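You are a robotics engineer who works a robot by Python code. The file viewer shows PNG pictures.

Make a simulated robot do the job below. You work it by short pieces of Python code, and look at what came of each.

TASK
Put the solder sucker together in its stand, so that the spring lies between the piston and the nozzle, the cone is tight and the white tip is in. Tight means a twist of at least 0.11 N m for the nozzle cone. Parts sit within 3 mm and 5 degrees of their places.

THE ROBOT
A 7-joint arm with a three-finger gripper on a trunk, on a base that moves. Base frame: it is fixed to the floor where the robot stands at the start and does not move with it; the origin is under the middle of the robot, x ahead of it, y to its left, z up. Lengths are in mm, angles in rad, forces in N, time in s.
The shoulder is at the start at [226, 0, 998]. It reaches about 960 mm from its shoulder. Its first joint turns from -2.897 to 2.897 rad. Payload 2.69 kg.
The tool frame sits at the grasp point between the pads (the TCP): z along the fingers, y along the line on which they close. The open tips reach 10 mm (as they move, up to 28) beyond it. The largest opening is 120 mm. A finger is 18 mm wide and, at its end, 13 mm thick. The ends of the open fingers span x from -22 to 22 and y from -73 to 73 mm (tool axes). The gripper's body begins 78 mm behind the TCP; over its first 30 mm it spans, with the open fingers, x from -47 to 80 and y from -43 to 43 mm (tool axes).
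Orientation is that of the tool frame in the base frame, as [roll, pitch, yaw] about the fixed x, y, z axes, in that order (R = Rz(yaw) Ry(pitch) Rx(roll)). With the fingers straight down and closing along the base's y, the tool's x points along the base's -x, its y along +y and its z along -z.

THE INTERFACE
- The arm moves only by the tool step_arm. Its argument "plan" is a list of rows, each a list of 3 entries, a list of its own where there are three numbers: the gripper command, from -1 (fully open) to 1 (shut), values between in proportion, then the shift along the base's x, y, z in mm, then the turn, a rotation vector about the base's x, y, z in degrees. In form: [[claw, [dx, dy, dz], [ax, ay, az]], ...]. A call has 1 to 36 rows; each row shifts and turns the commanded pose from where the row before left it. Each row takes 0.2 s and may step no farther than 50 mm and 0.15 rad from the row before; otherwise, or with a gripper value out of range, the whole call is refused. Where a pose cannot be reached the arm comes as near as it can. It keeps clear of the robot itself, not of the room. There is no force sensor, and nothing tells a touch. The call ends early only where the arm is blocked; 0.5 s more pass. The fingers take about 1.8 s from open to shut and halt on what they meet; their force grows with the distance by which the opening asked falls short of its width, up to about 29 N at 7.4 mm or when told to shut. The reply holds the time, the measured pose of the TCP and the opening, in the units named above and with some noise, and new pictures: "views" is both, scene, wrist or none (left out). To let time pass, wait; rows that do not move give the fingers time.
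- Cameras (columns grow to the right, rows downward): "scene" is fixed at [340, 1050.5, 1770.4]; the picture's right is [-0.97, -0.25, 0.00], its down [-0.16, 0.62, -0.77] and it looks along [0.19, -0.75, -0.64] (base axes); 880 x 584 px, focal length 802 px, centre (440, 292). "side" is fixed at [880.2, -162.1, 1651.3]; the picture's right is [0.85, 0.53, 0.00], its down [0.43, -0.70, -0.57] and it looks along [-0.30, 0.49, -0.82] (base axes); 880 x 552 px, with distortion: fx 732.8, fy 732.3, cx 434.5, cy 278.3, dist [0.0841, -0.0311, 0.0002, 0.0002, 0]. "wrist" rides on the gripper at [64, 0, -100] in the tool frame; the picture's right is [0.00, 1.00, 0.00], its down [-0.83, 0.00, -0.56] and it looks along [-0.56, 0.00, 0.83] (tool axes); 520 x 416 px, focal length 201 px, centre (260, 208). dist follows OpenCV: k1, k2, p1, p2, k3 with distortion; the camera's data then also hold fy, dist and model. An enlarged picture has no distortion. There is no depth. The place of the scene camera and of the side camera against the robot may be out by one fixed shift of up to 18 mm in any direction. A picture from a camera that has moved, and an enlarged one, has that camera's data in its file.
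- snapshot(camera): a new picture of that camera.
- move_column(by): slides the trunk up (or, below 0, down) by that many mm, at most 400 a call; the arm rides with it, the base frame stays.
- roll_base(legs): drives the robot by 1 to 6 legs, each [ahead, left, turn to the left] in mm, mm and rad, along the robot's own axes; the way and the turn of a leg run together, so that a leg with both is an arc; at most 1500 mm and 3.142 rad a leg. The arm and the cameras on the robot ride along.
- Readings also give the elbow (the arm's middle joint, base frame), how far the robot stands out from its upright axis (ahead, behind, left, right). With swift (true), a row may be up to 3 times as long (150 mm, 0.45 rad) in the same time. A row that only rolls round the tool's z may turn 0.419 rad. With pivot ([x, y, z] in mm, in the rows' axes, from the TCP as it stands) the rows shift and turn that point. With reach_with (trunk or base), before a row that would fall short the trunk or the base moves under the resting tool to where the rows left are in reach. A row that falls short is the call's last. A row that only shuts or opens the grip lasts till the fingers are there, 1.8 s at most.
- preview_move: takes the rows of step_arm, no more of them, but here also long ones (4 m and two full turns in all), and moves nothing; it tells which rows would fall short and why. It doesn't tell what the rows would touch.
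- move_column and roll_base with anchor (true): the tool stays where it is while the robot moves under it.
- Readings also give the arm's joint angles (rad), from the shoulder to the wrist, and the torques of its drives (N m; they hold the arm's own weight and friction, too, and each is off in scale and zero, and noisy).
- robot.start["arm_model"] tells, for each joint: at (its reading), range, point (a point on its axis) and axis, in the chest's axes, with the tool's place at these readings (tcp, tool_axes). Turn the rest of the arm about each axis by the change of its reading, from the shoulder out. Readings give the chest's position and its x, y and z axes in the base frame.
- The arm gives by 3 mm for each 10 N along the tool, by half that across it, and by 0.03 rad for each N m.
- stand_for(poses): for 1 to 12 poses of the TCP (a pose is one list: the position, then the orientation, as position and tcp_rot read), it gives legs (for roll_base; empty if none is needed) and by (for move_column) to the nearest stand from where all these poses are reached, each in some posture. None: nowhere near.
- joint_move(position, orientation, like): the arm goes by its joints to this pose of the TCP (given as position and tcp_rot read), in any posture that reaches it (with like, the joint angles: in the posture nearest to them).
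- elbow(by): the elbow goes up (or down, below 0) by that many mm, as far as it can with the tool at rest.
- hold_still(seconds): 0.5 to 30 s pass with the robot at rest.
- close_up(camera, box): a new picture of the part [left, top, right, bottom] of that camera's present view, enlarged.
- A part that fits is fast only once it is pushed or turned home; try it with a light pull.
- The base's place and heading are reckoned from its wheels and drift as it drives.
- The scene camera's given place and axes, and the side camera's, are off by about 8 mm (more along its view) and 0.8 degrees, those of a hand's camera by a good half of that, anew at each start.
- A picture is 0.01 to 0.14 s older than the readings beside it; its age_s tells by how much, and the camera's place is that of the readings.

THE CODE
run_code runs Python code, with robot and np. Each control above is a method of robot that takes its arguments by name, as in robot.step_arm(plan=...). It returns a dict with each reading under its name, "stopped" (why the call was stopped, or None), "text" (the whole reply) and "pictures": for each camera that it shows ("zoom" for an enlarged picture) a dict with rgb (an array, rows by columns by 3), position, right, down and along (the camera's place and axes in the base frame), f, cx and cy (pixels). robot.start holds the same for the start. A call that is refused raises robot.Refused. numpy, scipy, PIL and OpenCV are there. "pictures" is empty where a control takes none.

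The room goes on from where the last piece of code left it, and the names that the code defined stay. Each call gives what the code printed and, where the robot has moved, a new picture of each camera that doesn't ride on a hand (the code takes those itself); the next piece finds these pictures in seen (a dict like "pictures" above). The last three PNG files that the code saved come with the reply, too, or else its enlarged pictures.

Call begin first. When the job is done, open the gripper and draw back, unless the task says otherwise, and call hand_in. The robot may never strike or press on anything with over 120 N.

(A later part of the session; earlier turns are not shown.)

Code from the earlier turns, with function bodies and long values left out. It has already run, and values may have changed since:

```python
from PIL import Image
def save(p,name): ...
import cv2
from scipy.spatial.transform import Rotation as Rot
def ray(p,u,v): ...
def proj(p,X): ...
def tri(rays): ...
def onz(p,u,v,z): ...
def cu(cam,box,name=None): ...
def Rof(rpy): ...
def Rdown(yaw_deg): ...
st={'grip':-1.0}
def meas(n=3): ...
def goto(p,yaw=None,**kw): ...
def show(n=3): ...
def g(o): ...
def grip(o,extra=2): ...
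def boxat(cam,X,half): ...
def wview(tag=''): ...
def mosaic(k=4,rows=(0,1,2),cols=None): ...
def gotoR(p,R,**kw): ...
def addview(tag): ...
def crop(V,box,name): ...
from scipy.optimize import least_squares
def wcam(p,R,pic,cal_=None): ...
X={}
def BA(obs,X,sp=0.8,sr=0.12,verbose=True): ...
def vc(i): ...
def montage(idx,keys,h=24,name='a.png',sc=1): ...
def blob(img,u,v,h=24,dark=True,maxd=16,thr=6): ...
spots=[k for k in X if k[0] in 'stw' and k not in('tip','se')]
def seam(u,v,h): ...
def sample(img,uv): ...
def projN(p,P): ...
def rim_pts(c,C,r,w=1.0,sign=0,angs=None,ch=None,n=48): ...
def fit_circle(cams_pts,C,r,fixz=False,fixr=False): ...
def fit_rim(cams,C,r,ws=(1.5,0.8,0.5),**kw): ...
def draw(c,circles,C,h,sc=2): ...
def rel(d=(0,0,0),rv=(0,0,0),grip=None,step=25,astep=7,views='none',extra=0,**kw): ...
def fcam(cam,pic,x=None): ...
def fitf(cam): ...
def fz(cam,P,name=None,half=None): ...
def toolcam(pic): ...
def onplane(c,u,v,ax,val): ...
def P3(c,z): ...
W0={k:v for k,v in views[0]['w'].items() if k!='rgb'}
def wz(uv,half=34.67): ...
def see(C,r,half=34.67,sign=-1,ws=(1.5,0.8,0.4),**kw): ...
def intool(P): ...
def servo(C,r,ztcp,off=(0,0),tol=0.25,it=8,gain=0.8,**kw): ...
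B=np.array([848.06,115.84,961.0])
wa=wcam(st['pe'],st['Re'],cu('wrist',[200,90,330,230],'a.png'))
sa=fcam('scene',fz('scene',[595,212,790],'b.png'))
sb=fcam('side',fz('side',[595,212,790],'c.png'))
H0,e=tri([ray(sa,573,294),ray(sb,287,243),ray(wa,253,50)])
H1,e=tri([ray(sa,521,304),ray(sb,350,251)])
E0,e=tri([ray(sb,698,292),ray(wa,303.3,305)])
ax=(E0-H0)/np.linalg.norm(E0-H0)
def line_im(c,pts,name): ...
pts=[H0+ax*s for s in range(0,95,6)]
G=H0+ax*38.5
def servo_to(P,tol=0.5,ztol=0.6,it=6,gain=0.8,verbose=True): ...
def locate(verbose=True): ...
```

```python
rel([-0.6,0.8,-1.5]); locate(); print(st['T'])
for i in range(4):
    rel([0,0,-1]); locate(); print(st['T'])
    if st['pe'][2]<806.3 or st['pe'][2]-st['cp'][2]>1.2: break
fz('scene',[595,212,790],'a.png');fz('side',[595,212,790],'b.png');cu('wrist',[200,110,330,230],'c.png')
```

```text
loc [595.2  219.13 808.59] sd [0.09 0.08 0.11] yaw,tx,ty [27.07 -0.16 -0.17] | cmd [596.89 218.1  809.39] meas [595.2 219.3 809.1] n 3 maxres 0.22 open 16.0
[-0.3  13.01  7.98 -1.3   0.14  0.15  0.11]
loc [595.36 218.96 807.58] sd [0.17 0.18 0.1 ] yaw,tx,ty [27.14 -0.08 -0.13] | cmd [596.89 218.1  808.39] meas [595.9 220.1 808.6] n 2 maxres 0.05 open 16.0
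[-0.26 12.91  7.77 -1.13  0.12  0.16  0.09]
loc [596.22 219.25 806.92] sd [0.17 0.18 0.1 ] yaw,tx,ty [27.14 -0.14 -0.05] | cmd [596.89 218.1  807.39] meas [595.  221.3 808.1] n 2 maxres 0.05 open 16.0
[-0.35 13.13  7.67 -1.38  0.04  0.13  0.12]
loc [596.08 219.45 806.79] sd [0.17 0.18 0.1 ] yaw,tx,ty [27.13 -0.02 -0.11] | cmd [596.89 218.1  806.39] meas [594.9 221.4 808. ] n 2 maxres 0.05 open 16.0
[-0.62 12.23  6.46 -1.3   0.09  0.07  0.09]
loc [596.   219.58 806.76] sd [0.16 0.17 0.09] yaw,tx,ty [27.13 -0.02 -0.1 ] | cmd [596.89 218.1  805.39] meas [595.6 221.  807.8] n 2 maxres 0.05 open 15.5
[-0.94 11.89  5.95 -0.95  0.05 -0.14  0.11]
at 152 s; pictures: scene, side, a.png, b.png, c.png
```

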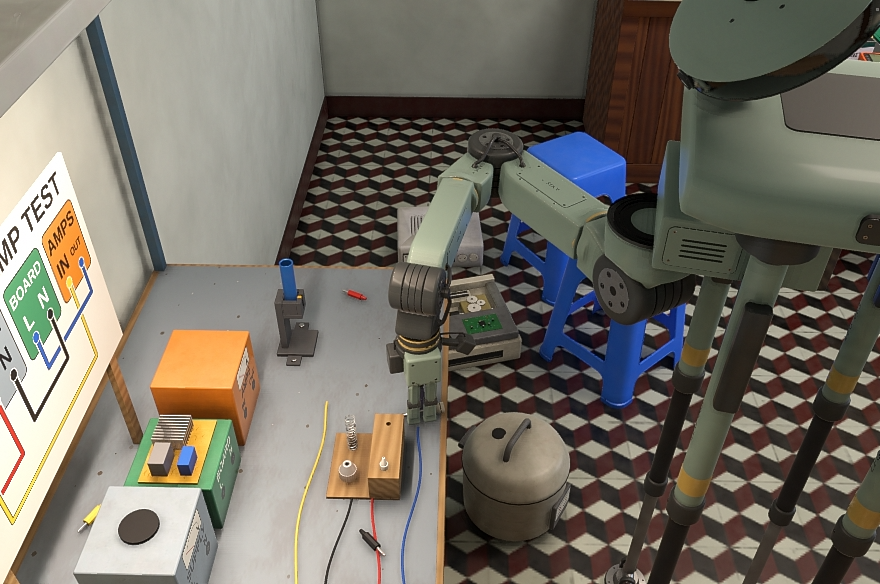

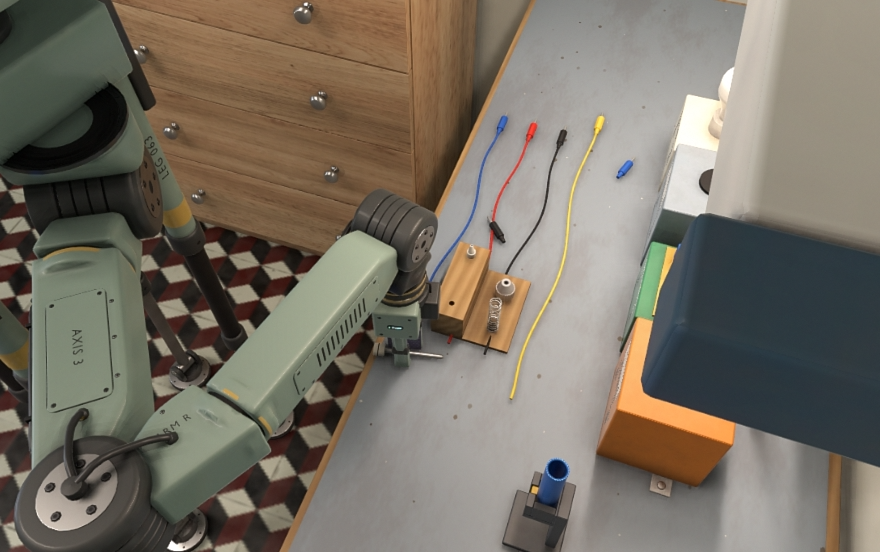

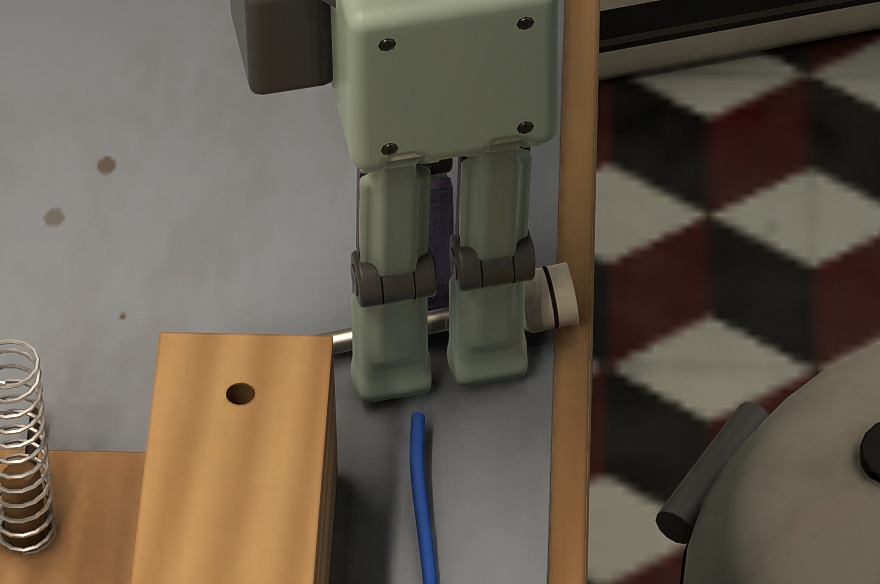

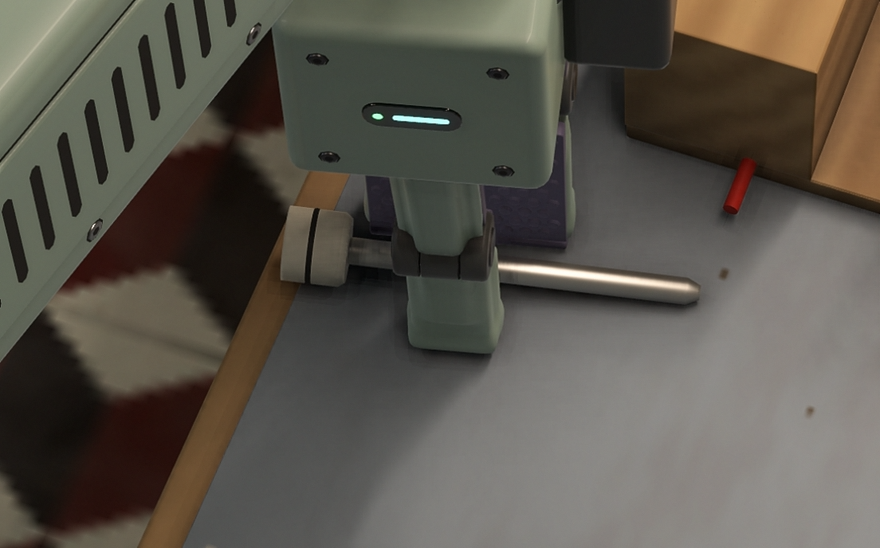

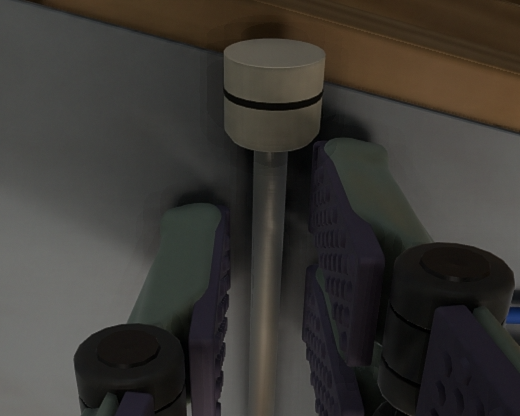

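```python
rel([0,0,2.2]); locate(); print(st['T'])
rel(grip=1.0,extra=4); locate(); print(st['T'])
cu('wrist',[200,110,330,230],'a.png')
rel([0,0,6],step=2); locate()
fz('side',[595,212,790],'b.png');wb=cu('wrist',[200,110,330,230],'c.png')
```

```text
loc [595.42 220.06 806.82] sd [0.14 0.16 0.09] yaw,tx,ty [27.07 -0.14 -0.2 ] | cmd [596.89 218.1  807.59] meas [595.1 221.3 807.8] n 2 maxres 0.00 open 16.1
[-0.4  12.56  7.18 -1.21  0.22 -0.04  0.07]
loc [595.44 220.03 805.9 ] sd [0.14 0.16 0.09] yaw,tx,ty [27.06 -0.13 -0.18] | cmd [596.89 218.1  807.59] meas [595.2 220.  807.6] n 2 maxres 0.01 open 5.7
[-0.29 13.06  7.82 -1.37  0.12  0.17  0.09]
loc [594.49 219.75 812.45] sd [0.12 0.15 0.06] yaw,tx,ty [27.08 -0.17 -0.14] | cmd [596.89 218.1  813.59] meas [594.5 220.  814.3] n 3 maxres 0.06 open 5.7
at 156 s; pictures: scene, side, a.png, b.png, c.png
```

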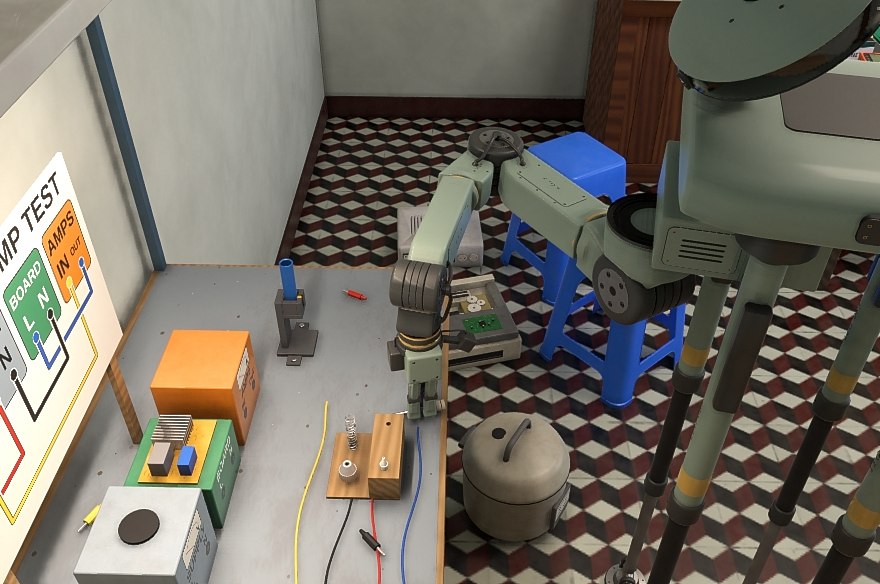

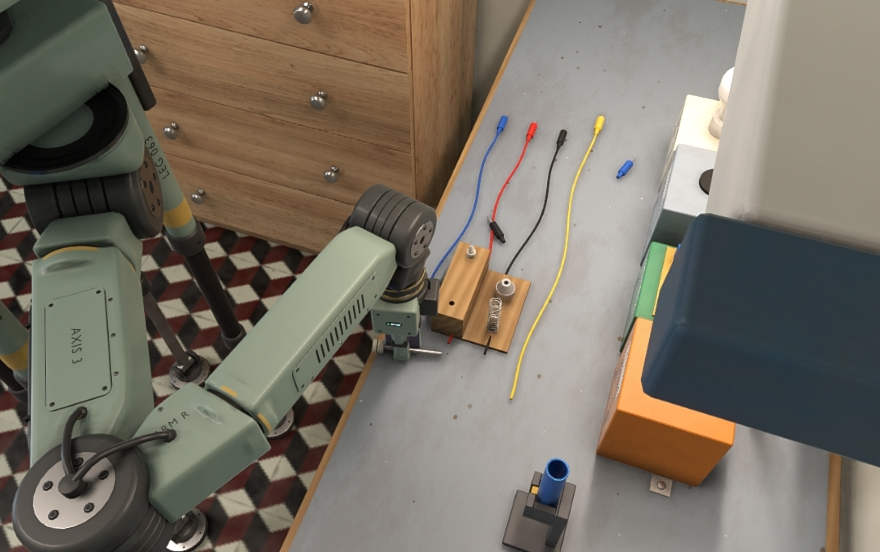

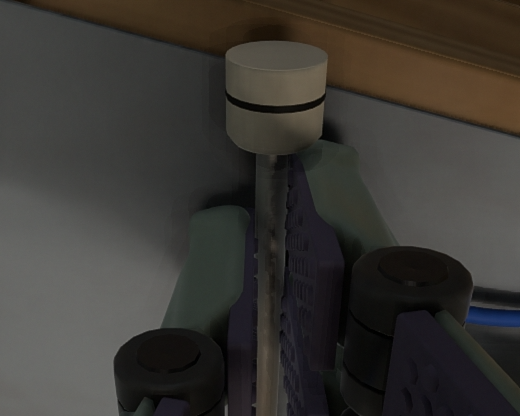

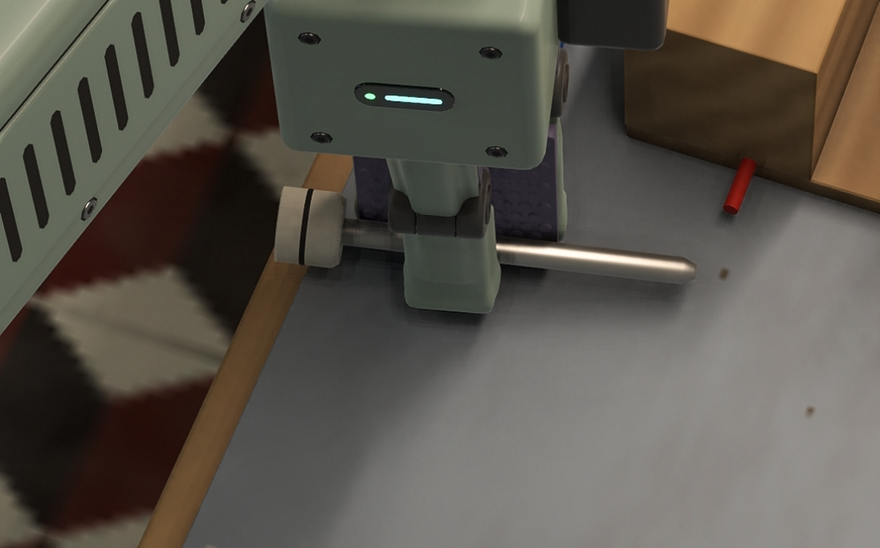

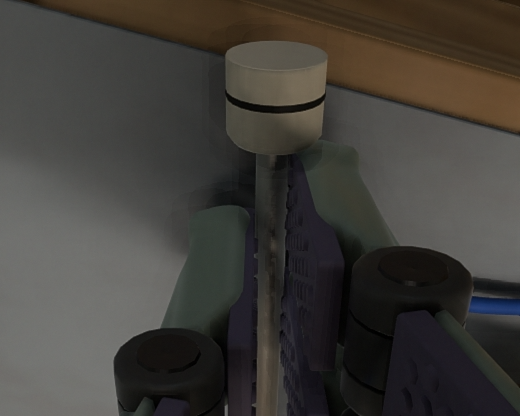

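```python
def headpos(name=None):
    z=cu('wrist',[235,112,300,164],name); im=z['rgb'].astype(float)
    return z,im
ref,refim=headpos()
def creep(name=None):
    z,im=headpos(name)
    a=cv2.cvtColor(refim.astype(np.uint8),cv2.COLOR_RGB2GRAY); b=cv2.cvtColor(im.astype(np.uint8),cv2.COLOR_RGB2GRAY)
    T=a[140:260,200:330]; m=cv2.matchTemplate(b,T,cv2.TM_CCOEFF_NORMED); _,mx,_,loc=cv2.minMaxLoc(m)
    print('  head shift px',loc[0]-200,loc[1]-140,'score %.2f'%mx,'open',st['last']['opening'])
save(ref,'a.png')
rel([0,0,4],step=2); creep()
goto([690,120,817],step=5); creep()
robot.hold_still(seconds=8); creep()
rel(rv=[0,0,-45],astep=4); creep()
rel([0,30,0],step=12);rel([0,-30,0],step=12); creep('b.png')
locate()
```

```text
head shift px 0 0 score 1.00 open 5.7
  head shift px 0 0 score 0.99 open 5.7
  head shift px 0 0 score 0.99 open 5.7
  head shift px 0 0 score 0.98 open 5.7
  head shift px 0 0 score 0.98 open 5.7
loc [688.99 121.64 816.01] sd [0.06 0.07 0.16] yaw,tx,ty [-17.83  -0.36   0.04] | cmd [690. 120. 817.] meas [687.8 124.2 817.3] n 3 maxres 0.07 open 5.7
at 176 s; pictures: scene, side, a.png, b.png
```

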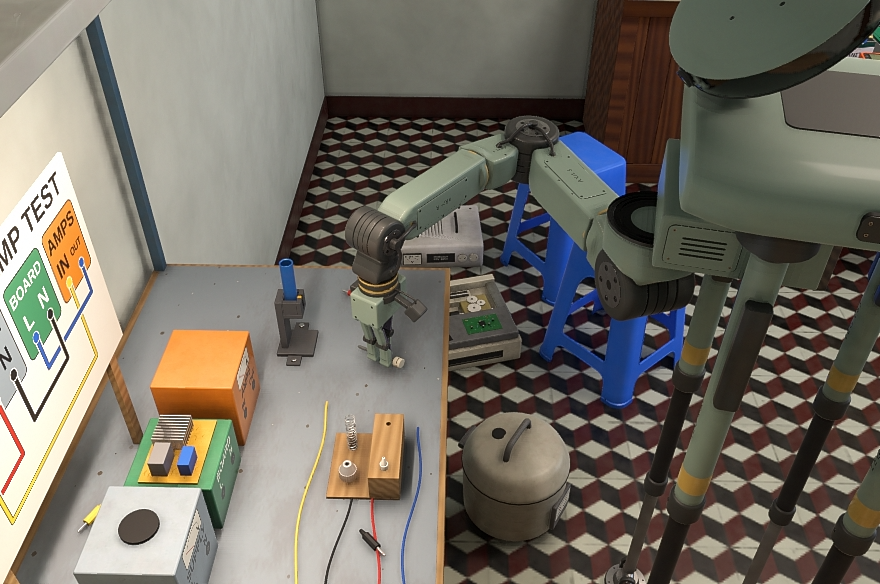

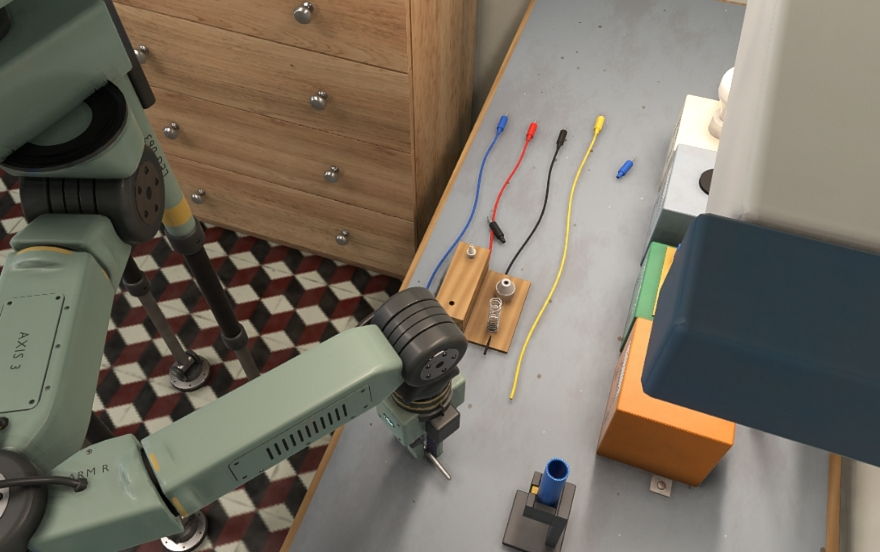

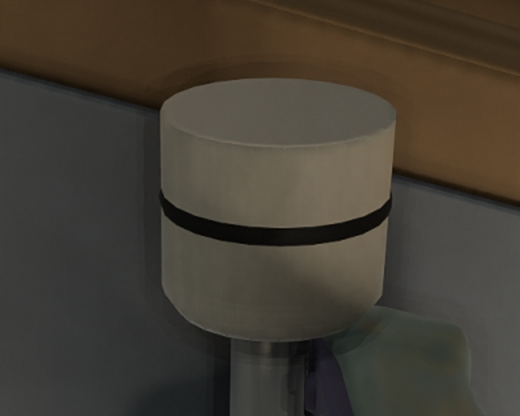

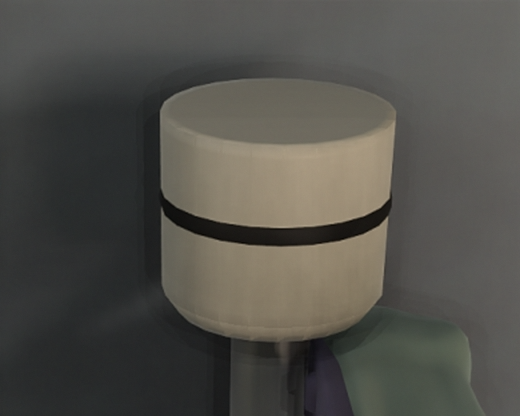

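```python
def Rside(phi,tilt=3.84):
    return Rot.from_rotvec(np.radians(90-tilt)*np.array([np.sin(np.radians(phi)),-np.cos(np.radians(phi)),0]))*Rdown(phi-180)
rod_t=np.array([-np.cos(np.radians(3.84)),0,np.sin(np.radians(3.84))])
def rows_for(wps):
    p,R=st['cp'],st['cR']; rows=[]
    for P,Q in wps:
        rows.append([st['grip'],list(map(float,np.array(P)-p)),list(map(float,(Q*R.inv()).as_rotvec(degrees=True)))]); p,R=np.array(P,float),Q
    return rows
for phi in (30,50,70,90):
    Rs=Rside(phi); print(phi,Rs.apply(rod_t),Rs.apply([0,0,1]))
    u=np.array([np.cos(np.radians(phi)),np.sin(np.radians(phi)),0])
    wps=[([700,120,900],Rdown(phi-180)),([740,130,950],Rs),([760,120,1030],Rs),(B-20.8*u+[0,0,69],Rs),(B-20.8*u+[0,0,24],Rs)]
    print(robot.preview_move(plan=rows_for(wps))['text'])
creep()
```

```text
30 [-0. -0. -1.] [ 0.86  0.5  -0.07]
would fall short: row 2, 3 (row 2: joint 4 at its end (1 is at the shoulder); short by 20.0 mm and 0.471 rad; another posture of the arm reaches the last pose; with reach_with the robot looks for a place from which the rows are in reach)
50 [ 0. -0. -1.] [ 0.64  0.76 -0.07]
every row is in reach
70 [ 0. -0. -1.] [ 0.34  0.94 -0.07]
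every row is in reach
90 [ 0. -0. -1.] [ 0.    1.   -0.07]
every row is in reach
  head shift px 0 0 score 0.98 open 5.7
at 176 s; pictures: scene, side, 1000_zoom.png
```

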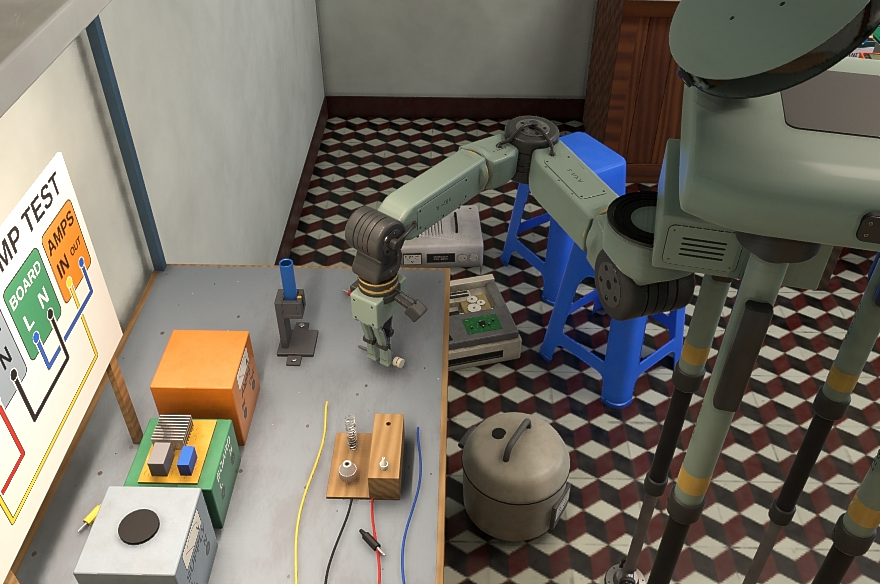

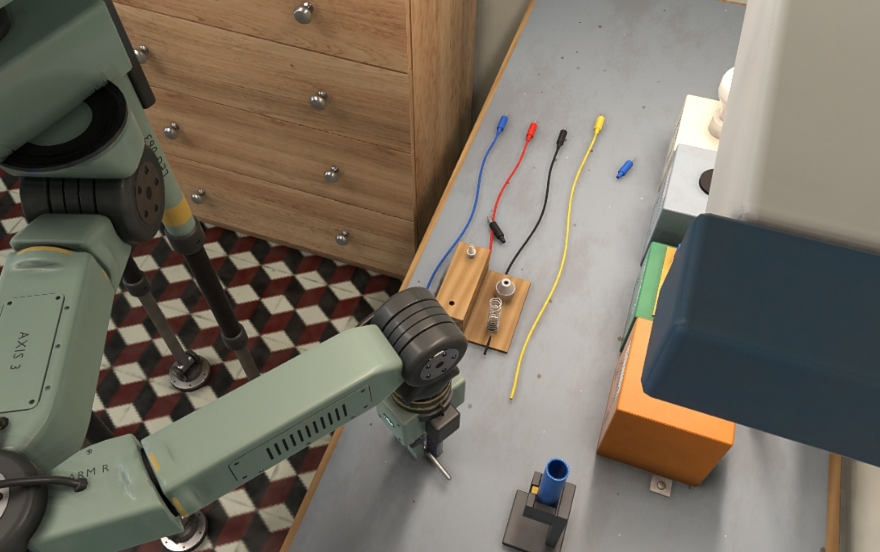

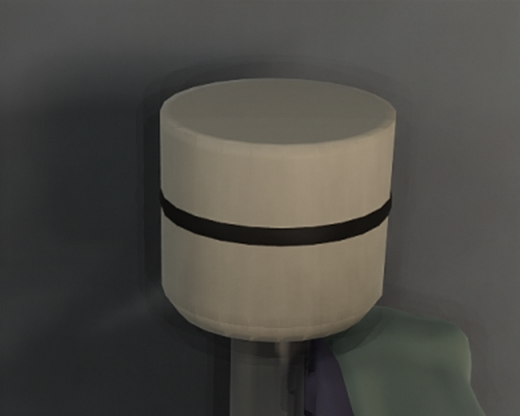

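```python
phi=80; u=np.array([np.cos(np.radians(phi)),np.sin(np.radians(phi)),0])
goto([710,130,840],phi-180,step=8,astep=4); creep()
for tilt,P in ((65,[725,135,870]),(35,[740,140,905]),(3.84,[745,140,945])):
    gotoR(P,Rside(phi,tilt),step=8,astep=3); creep(); print(st['last']['elbow'],st['last']['joint angles'])
    if st['last']['opening']<4 or st['last']['elbow'][2]<900: break
fz('scene',st['cp'],'a.png'); fz('side',st['cp'],'b.png')
```

```text
head shift px -1 0 score 0.96 open 5.7
  head shift px -1 0 score 0.92 open 5.7
[466.3, -217.3, 1012.5] [1.168, 1.503, -1.381, 2.082, -1.335, 1.386, -0.485]
  head shift px -2 0 score 0.77 open 5.7
[416.2, -218.0, 910.3] [1.293, 1.199, -1.29, 2.023, -1.166, 1.25, -0.737]
  head shift px -2 0 score 0.79 open 5.7
[387.7, -161.0, 799.2] [1.339, 0.85, -1.216, 1.962, -0.946, 1.18, -0.979]
at 188 s; pictures: scene, side, a.png, b.png
```

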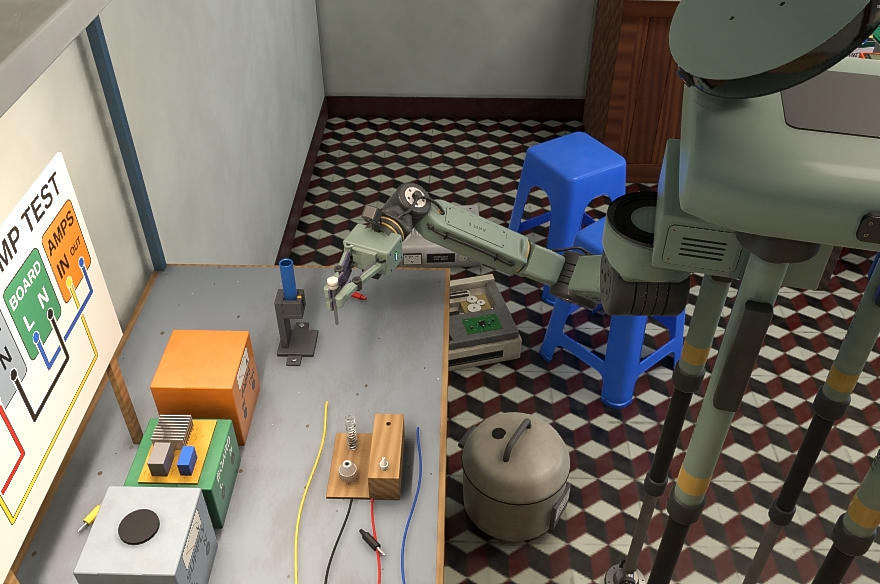

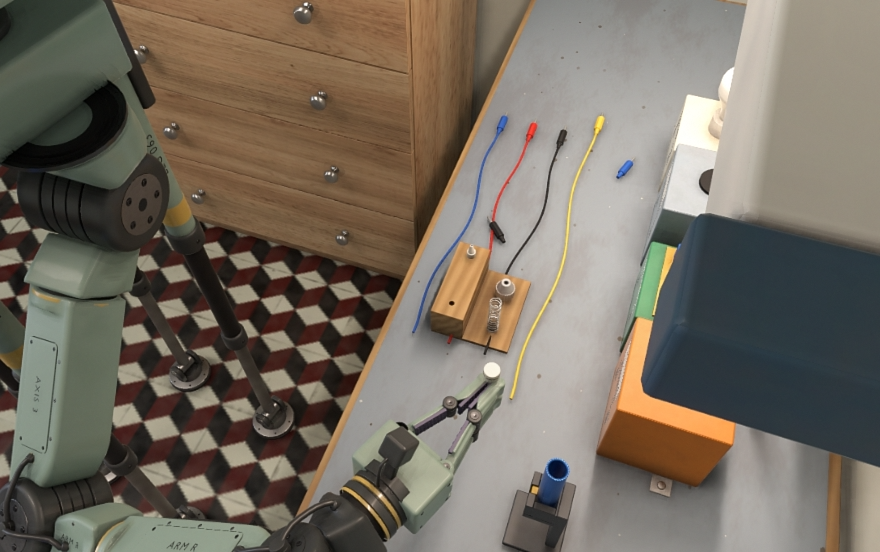

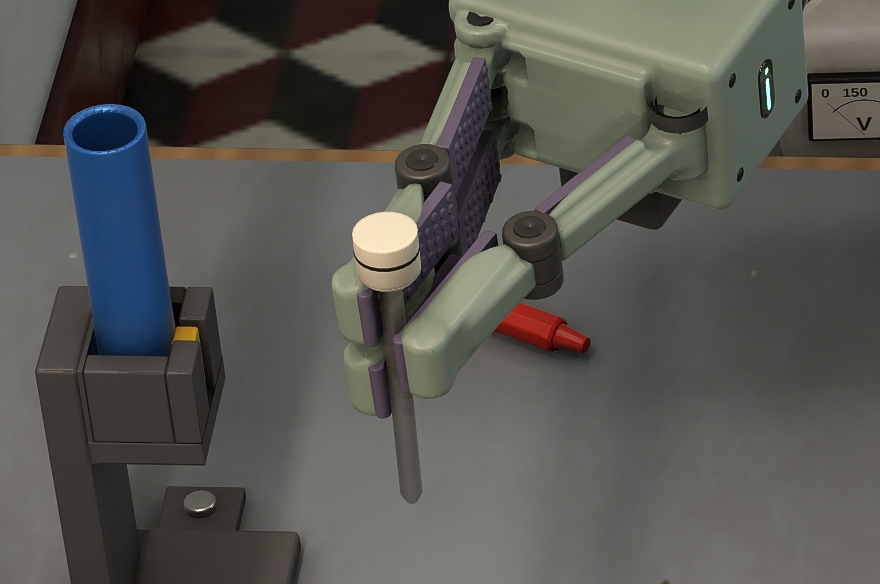

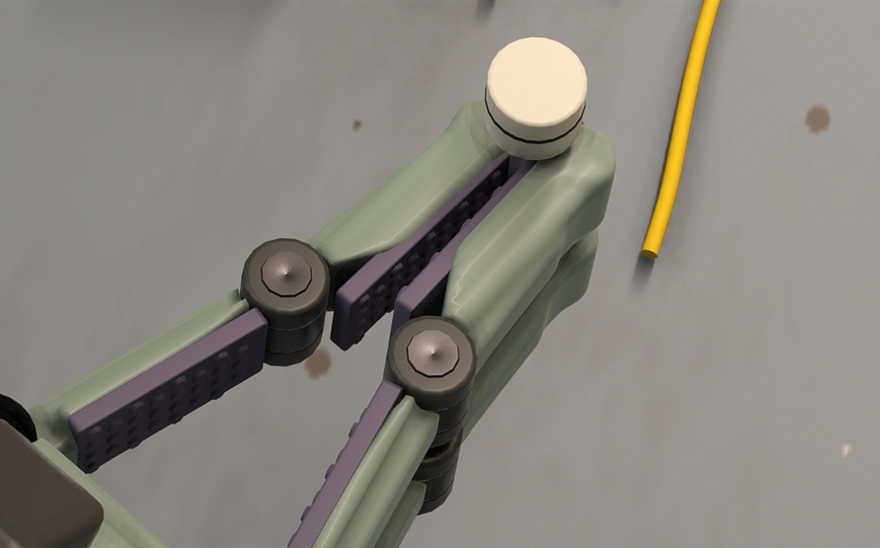

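```python
goto([745,130,1035],step=8); print(st['last']['elbow'])
r=robot.elbow(by=120); print(r['text'])
goto(B-20.8*u+[0,0,72],step=6); creep(); print(st['last']['elbow'],st['last']['joint angles'],st['last']['position'])
locate()
sa=fcam('scene',fz('scene',B+[0,0,50],'a.png')); sb=fcam('side',fz('side',B+[0,0,50],'b.png'))
wa=wcam(st['pe'],st['Re'],cu('wrist',[170,110,370,320],'c.png'))
```

```text
[417.1, -189.3, 853.9]
clock: 192.4
position: [746.2, 134.7, 1036.0]
tcp_rot: [3.1, -1.504, 1.438]
opening: 5.7
joint angles: [1.403, 1.386, -1.377, 1.96, -0.384, 0.915, -1.206]
joint torques: [-0.25, 14.31, 9.8, 0.53, 1.34, -0.48, 0.07]
elbow: [385.5, -247.7, 968.2]
trunk travel left (down, up): [-605.0, 8.0]
robot x, y, heading: [65.5, 98.3, 0.003]
stands out: [708.0, 306.0, 306.0, 416.0]
chest position: [191.8, 98.8, 1026.1]
chest axes: [[1.0, 0.0046, 0.0], [-0.0046, 1.0, 0.0], [0.0, 0.0, 1.0]]
  head shift px -1 0 score 0.78 open 5.7
[460.2, -215.8, 974.3] [1.178, 1.41, -1.34, 1.548, -0.365, 1.093, -1.285] [844.3, 99.7, 1035.0]
loc [ 844.79   98.79 1034.06] sd [0.31 0.39 0.26] yaw,tx,ty [-159.94   79.48  -69.77] | cmd [ 844.45   95.36 1033.  ] meas [ 843.9   99.8 1035.1] n 4 maxres 0.03 open 5.7
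at 197 s; pictures: scene, side, a.png, b.png, c.png
```

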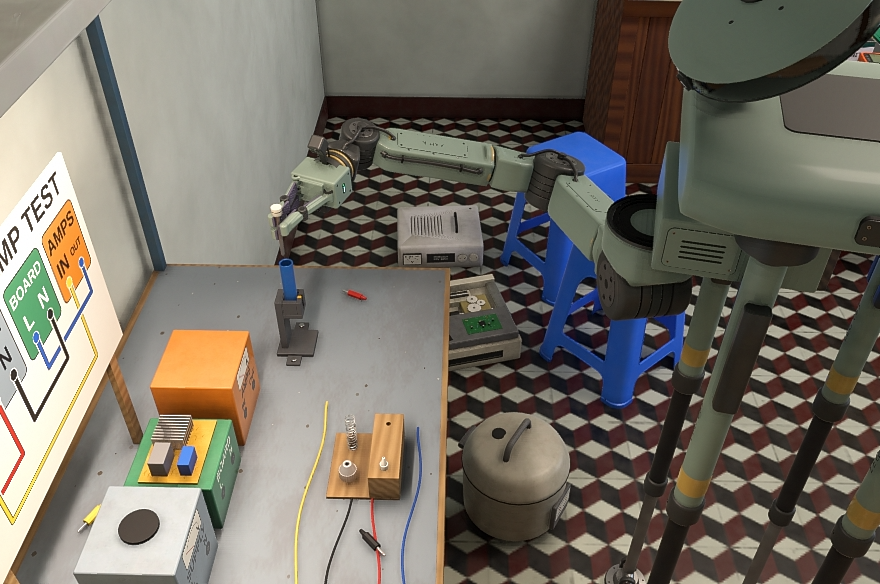

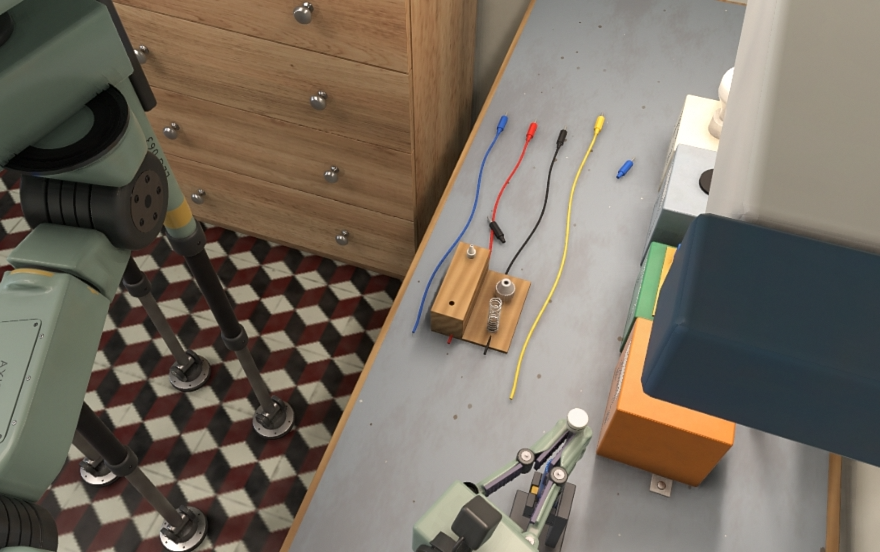

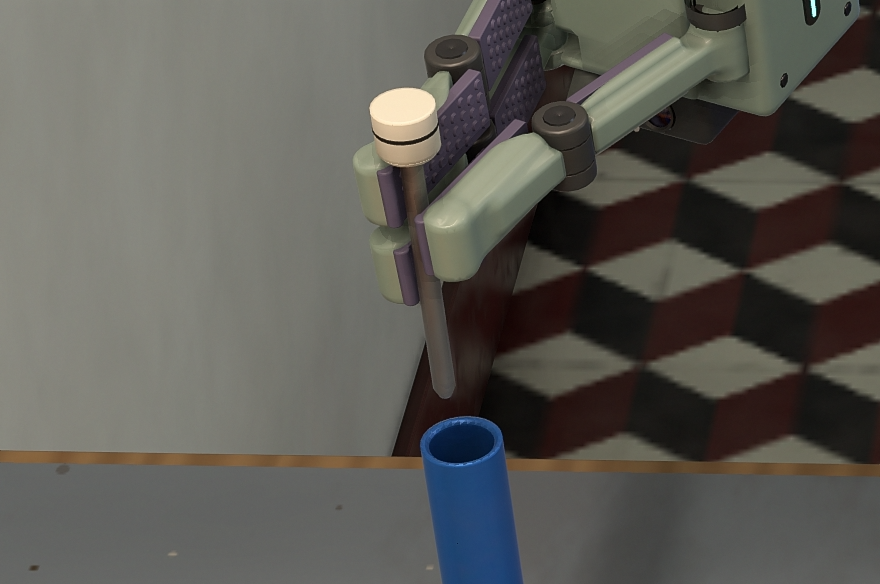

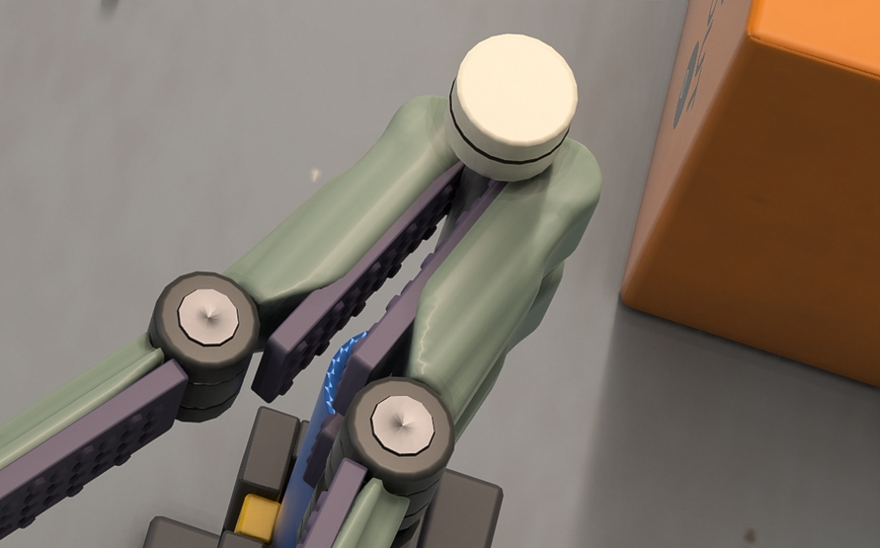

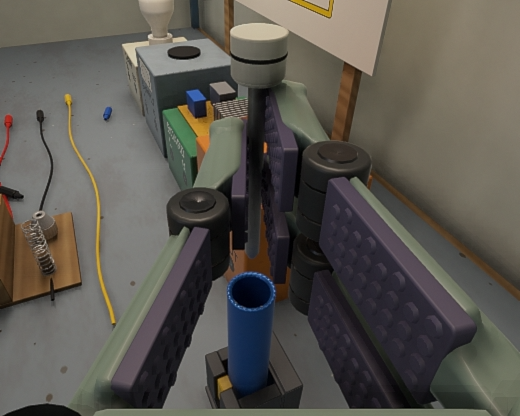

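```python
T0,e=tri([ray(sa,404,107),ray(sb,514,89)]); Tt,rr,ee=fit_rim([sa,sb],T0,8.3,sign=-1,ws=(0.8,0.5)); print(T0,e,Tt,rr,ee)
En,e=tri([ray(sa,445,394),ray(wa,252.5,253)]); print(En,e,'axis',(En-Tt)/np.linalg.norm(En-Tt),np.linalg.norm(En-Tt))
def headtop(guess):
    a=fcam('scene',fz('scene',guess-[0,0,25])); b=fcam('side',fz('side',guess-[0,0,25]))
    C,r,e=fit_rim([a,b],guess,8.3,sign=-1,ws=(2,1.2,0.6)); st['a'],st['b']=a,b
    return C,r,e
def servo_head(T,target,tol=0.35,it=8):
    for i in range(it):
        d=np.array(target)-T
        if np.hypot(d[0],d[1])<tol and abs(d[2])<1.0: break
        d=d*[0.8,0.8,1 if abs(d[2])>1 else 0]; rel(d,step=3); T,r,e=headtop(T+d); print('  head',T,'r %.2f e %.2f'%(r,e))
    return T
Tt=servo_head(Tt,[B[0],B[1],Tt[2]-10],tol=0.8)
save(st['a'],'a.png'); cu('wrist',[170,110,370,320],'c.png')
```

```text
[ 848.08  119.28 1071.59] [0.36, 0.36] [ 848.2   119.29 1071.64] 8.338619016334313 0.09684924706319631
[848.81 120.26 980.56] [0.08, 0.08] axis [ 0.01  0.01 -1.  ] 91.09118113469472
  head [ 847.85  116.87 1061.21] r 8.34 e 0.09
  head [ 848.19  115.8  1061.03] r 8.33 e 0.11
at 199 s; pictures: scene, side, a.png, c.png
```

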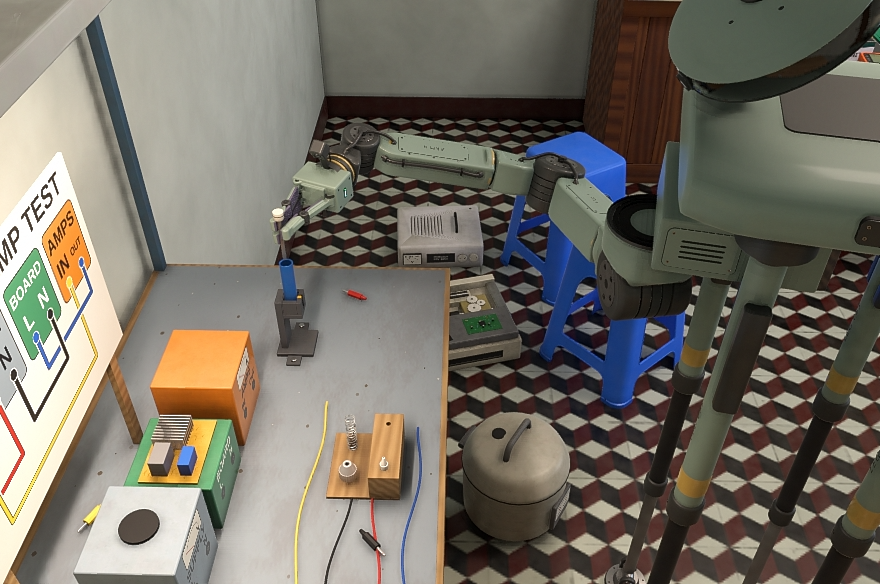

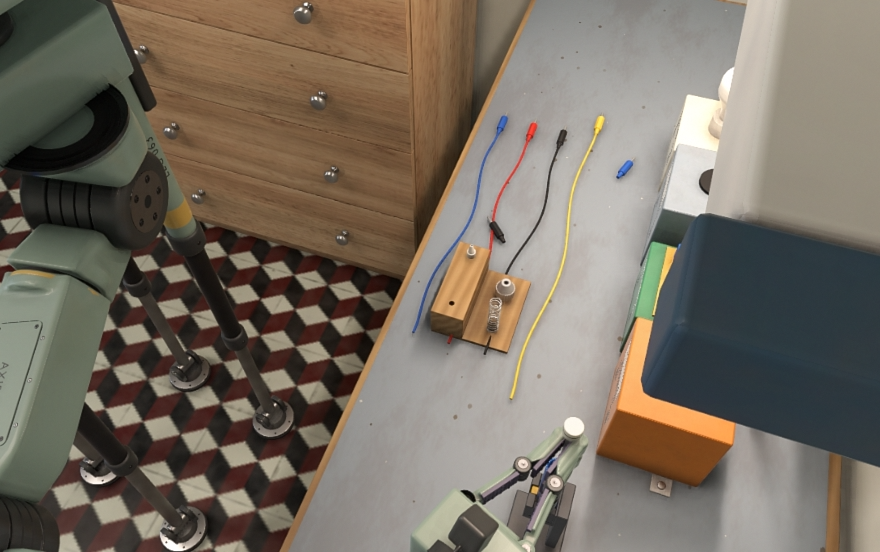

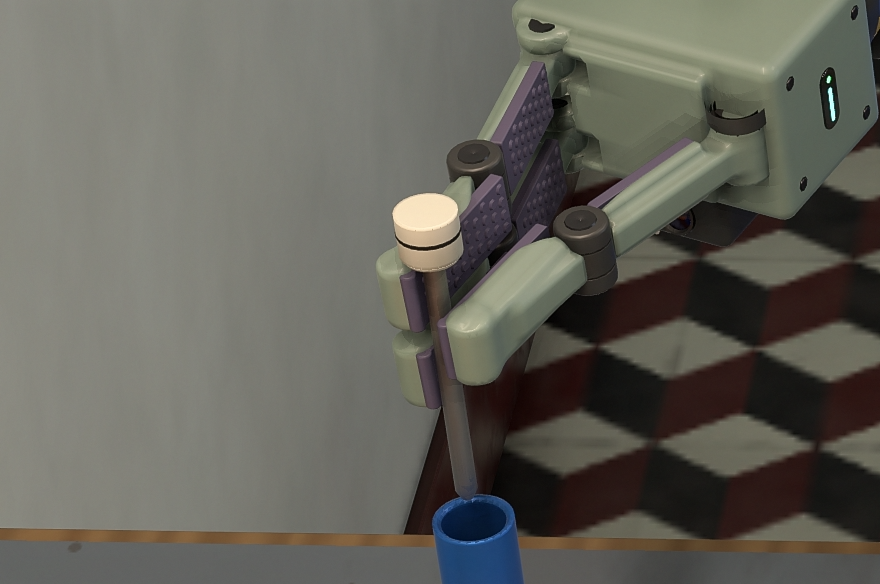

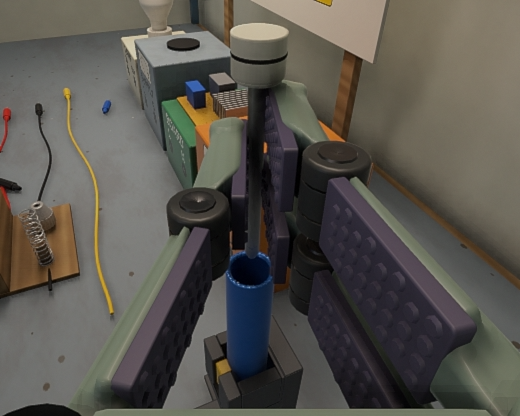

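```python
rel([0,0,-18],step=3); Tt,r,e=headtop(Tt-[0,0,18]); print(Tt)
Tt=servo_head(Tt,[B[0]-0.3,B[1]-0.4,1026.8],tol=0.5)
save(st['a'],'a.png'); cu('wrist',[170,110,370,320],'c.png'); save(st['b'],'b.png')
```

```text
[ 848.27  115.83 1043.4 ]
  head [ 847.09  115.21 1026.02] r 8.33 e 0.10
  head [ 847.3   115.46 1025.86] r 8.54 e 0.16
at 202 s; pictures: scene, side, a.png, c.png, b.png
```

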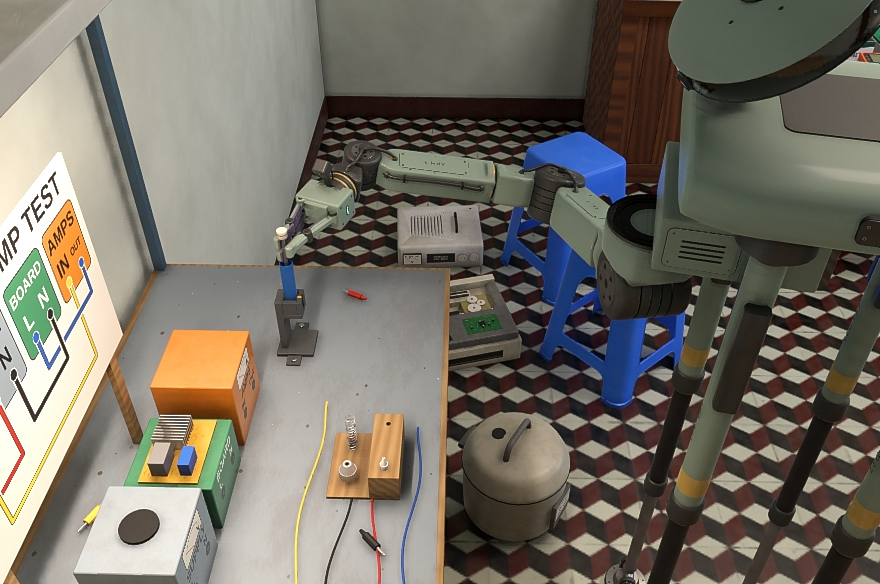

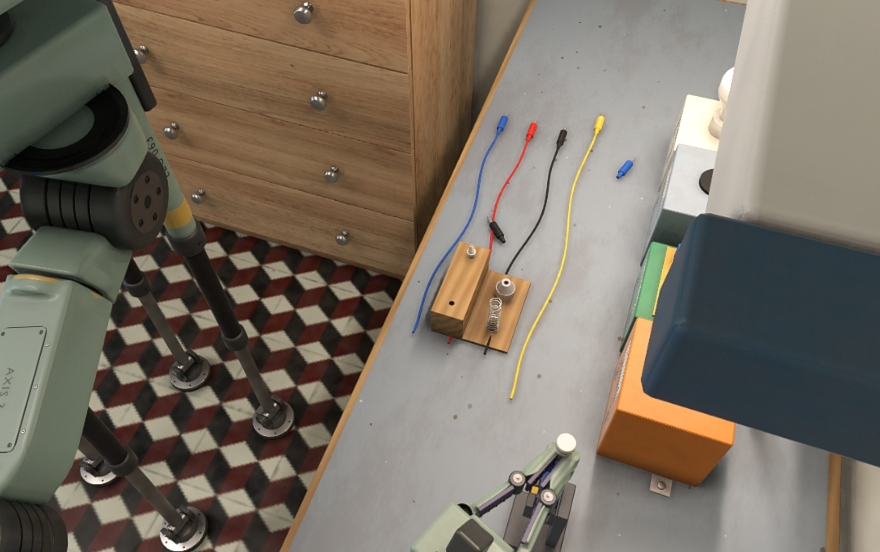

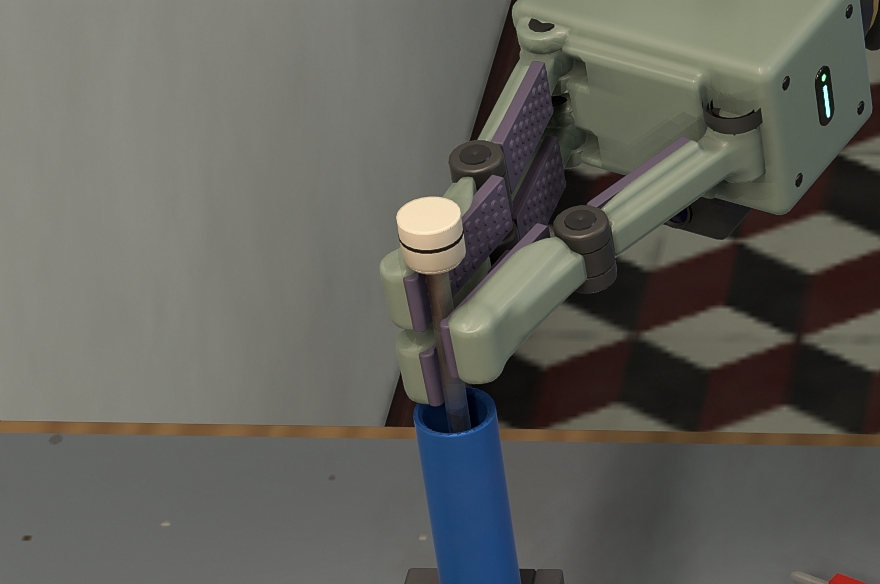

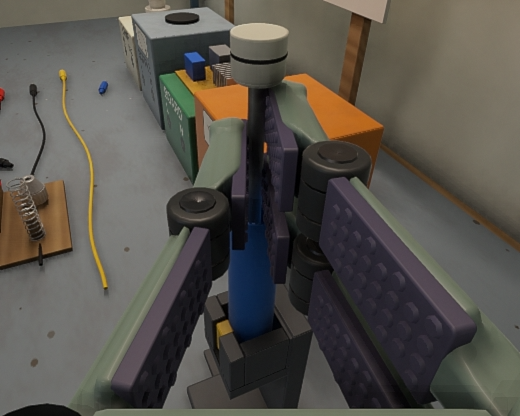

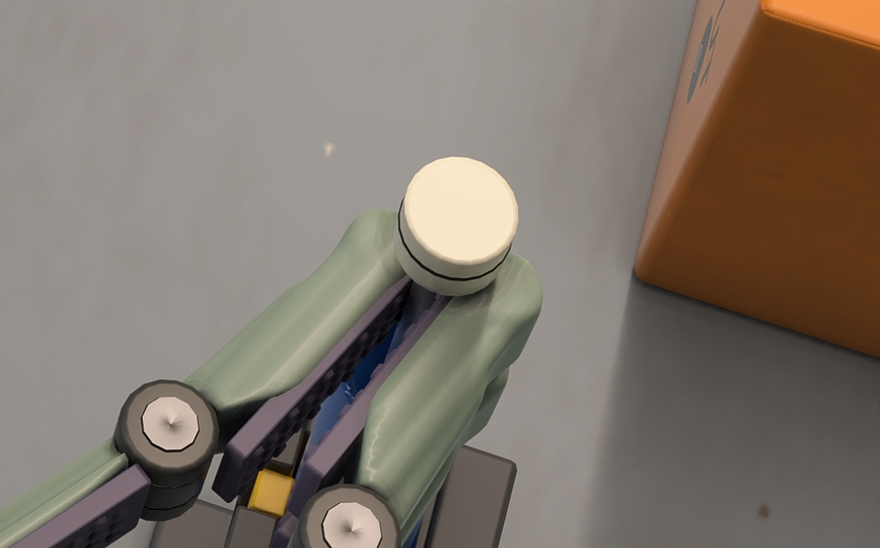

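```python
grip(19.5,extra=4); print(st['last']['opening'])
fz('scene',B+[0,0,-10],'a.png'); fz('side',B,'b.png'); cu('wrist',[170,110,370,320],'c.png')
```

```text
20.1
at 203 s; pictures: scene, side, a.png, b.png, c.png
```

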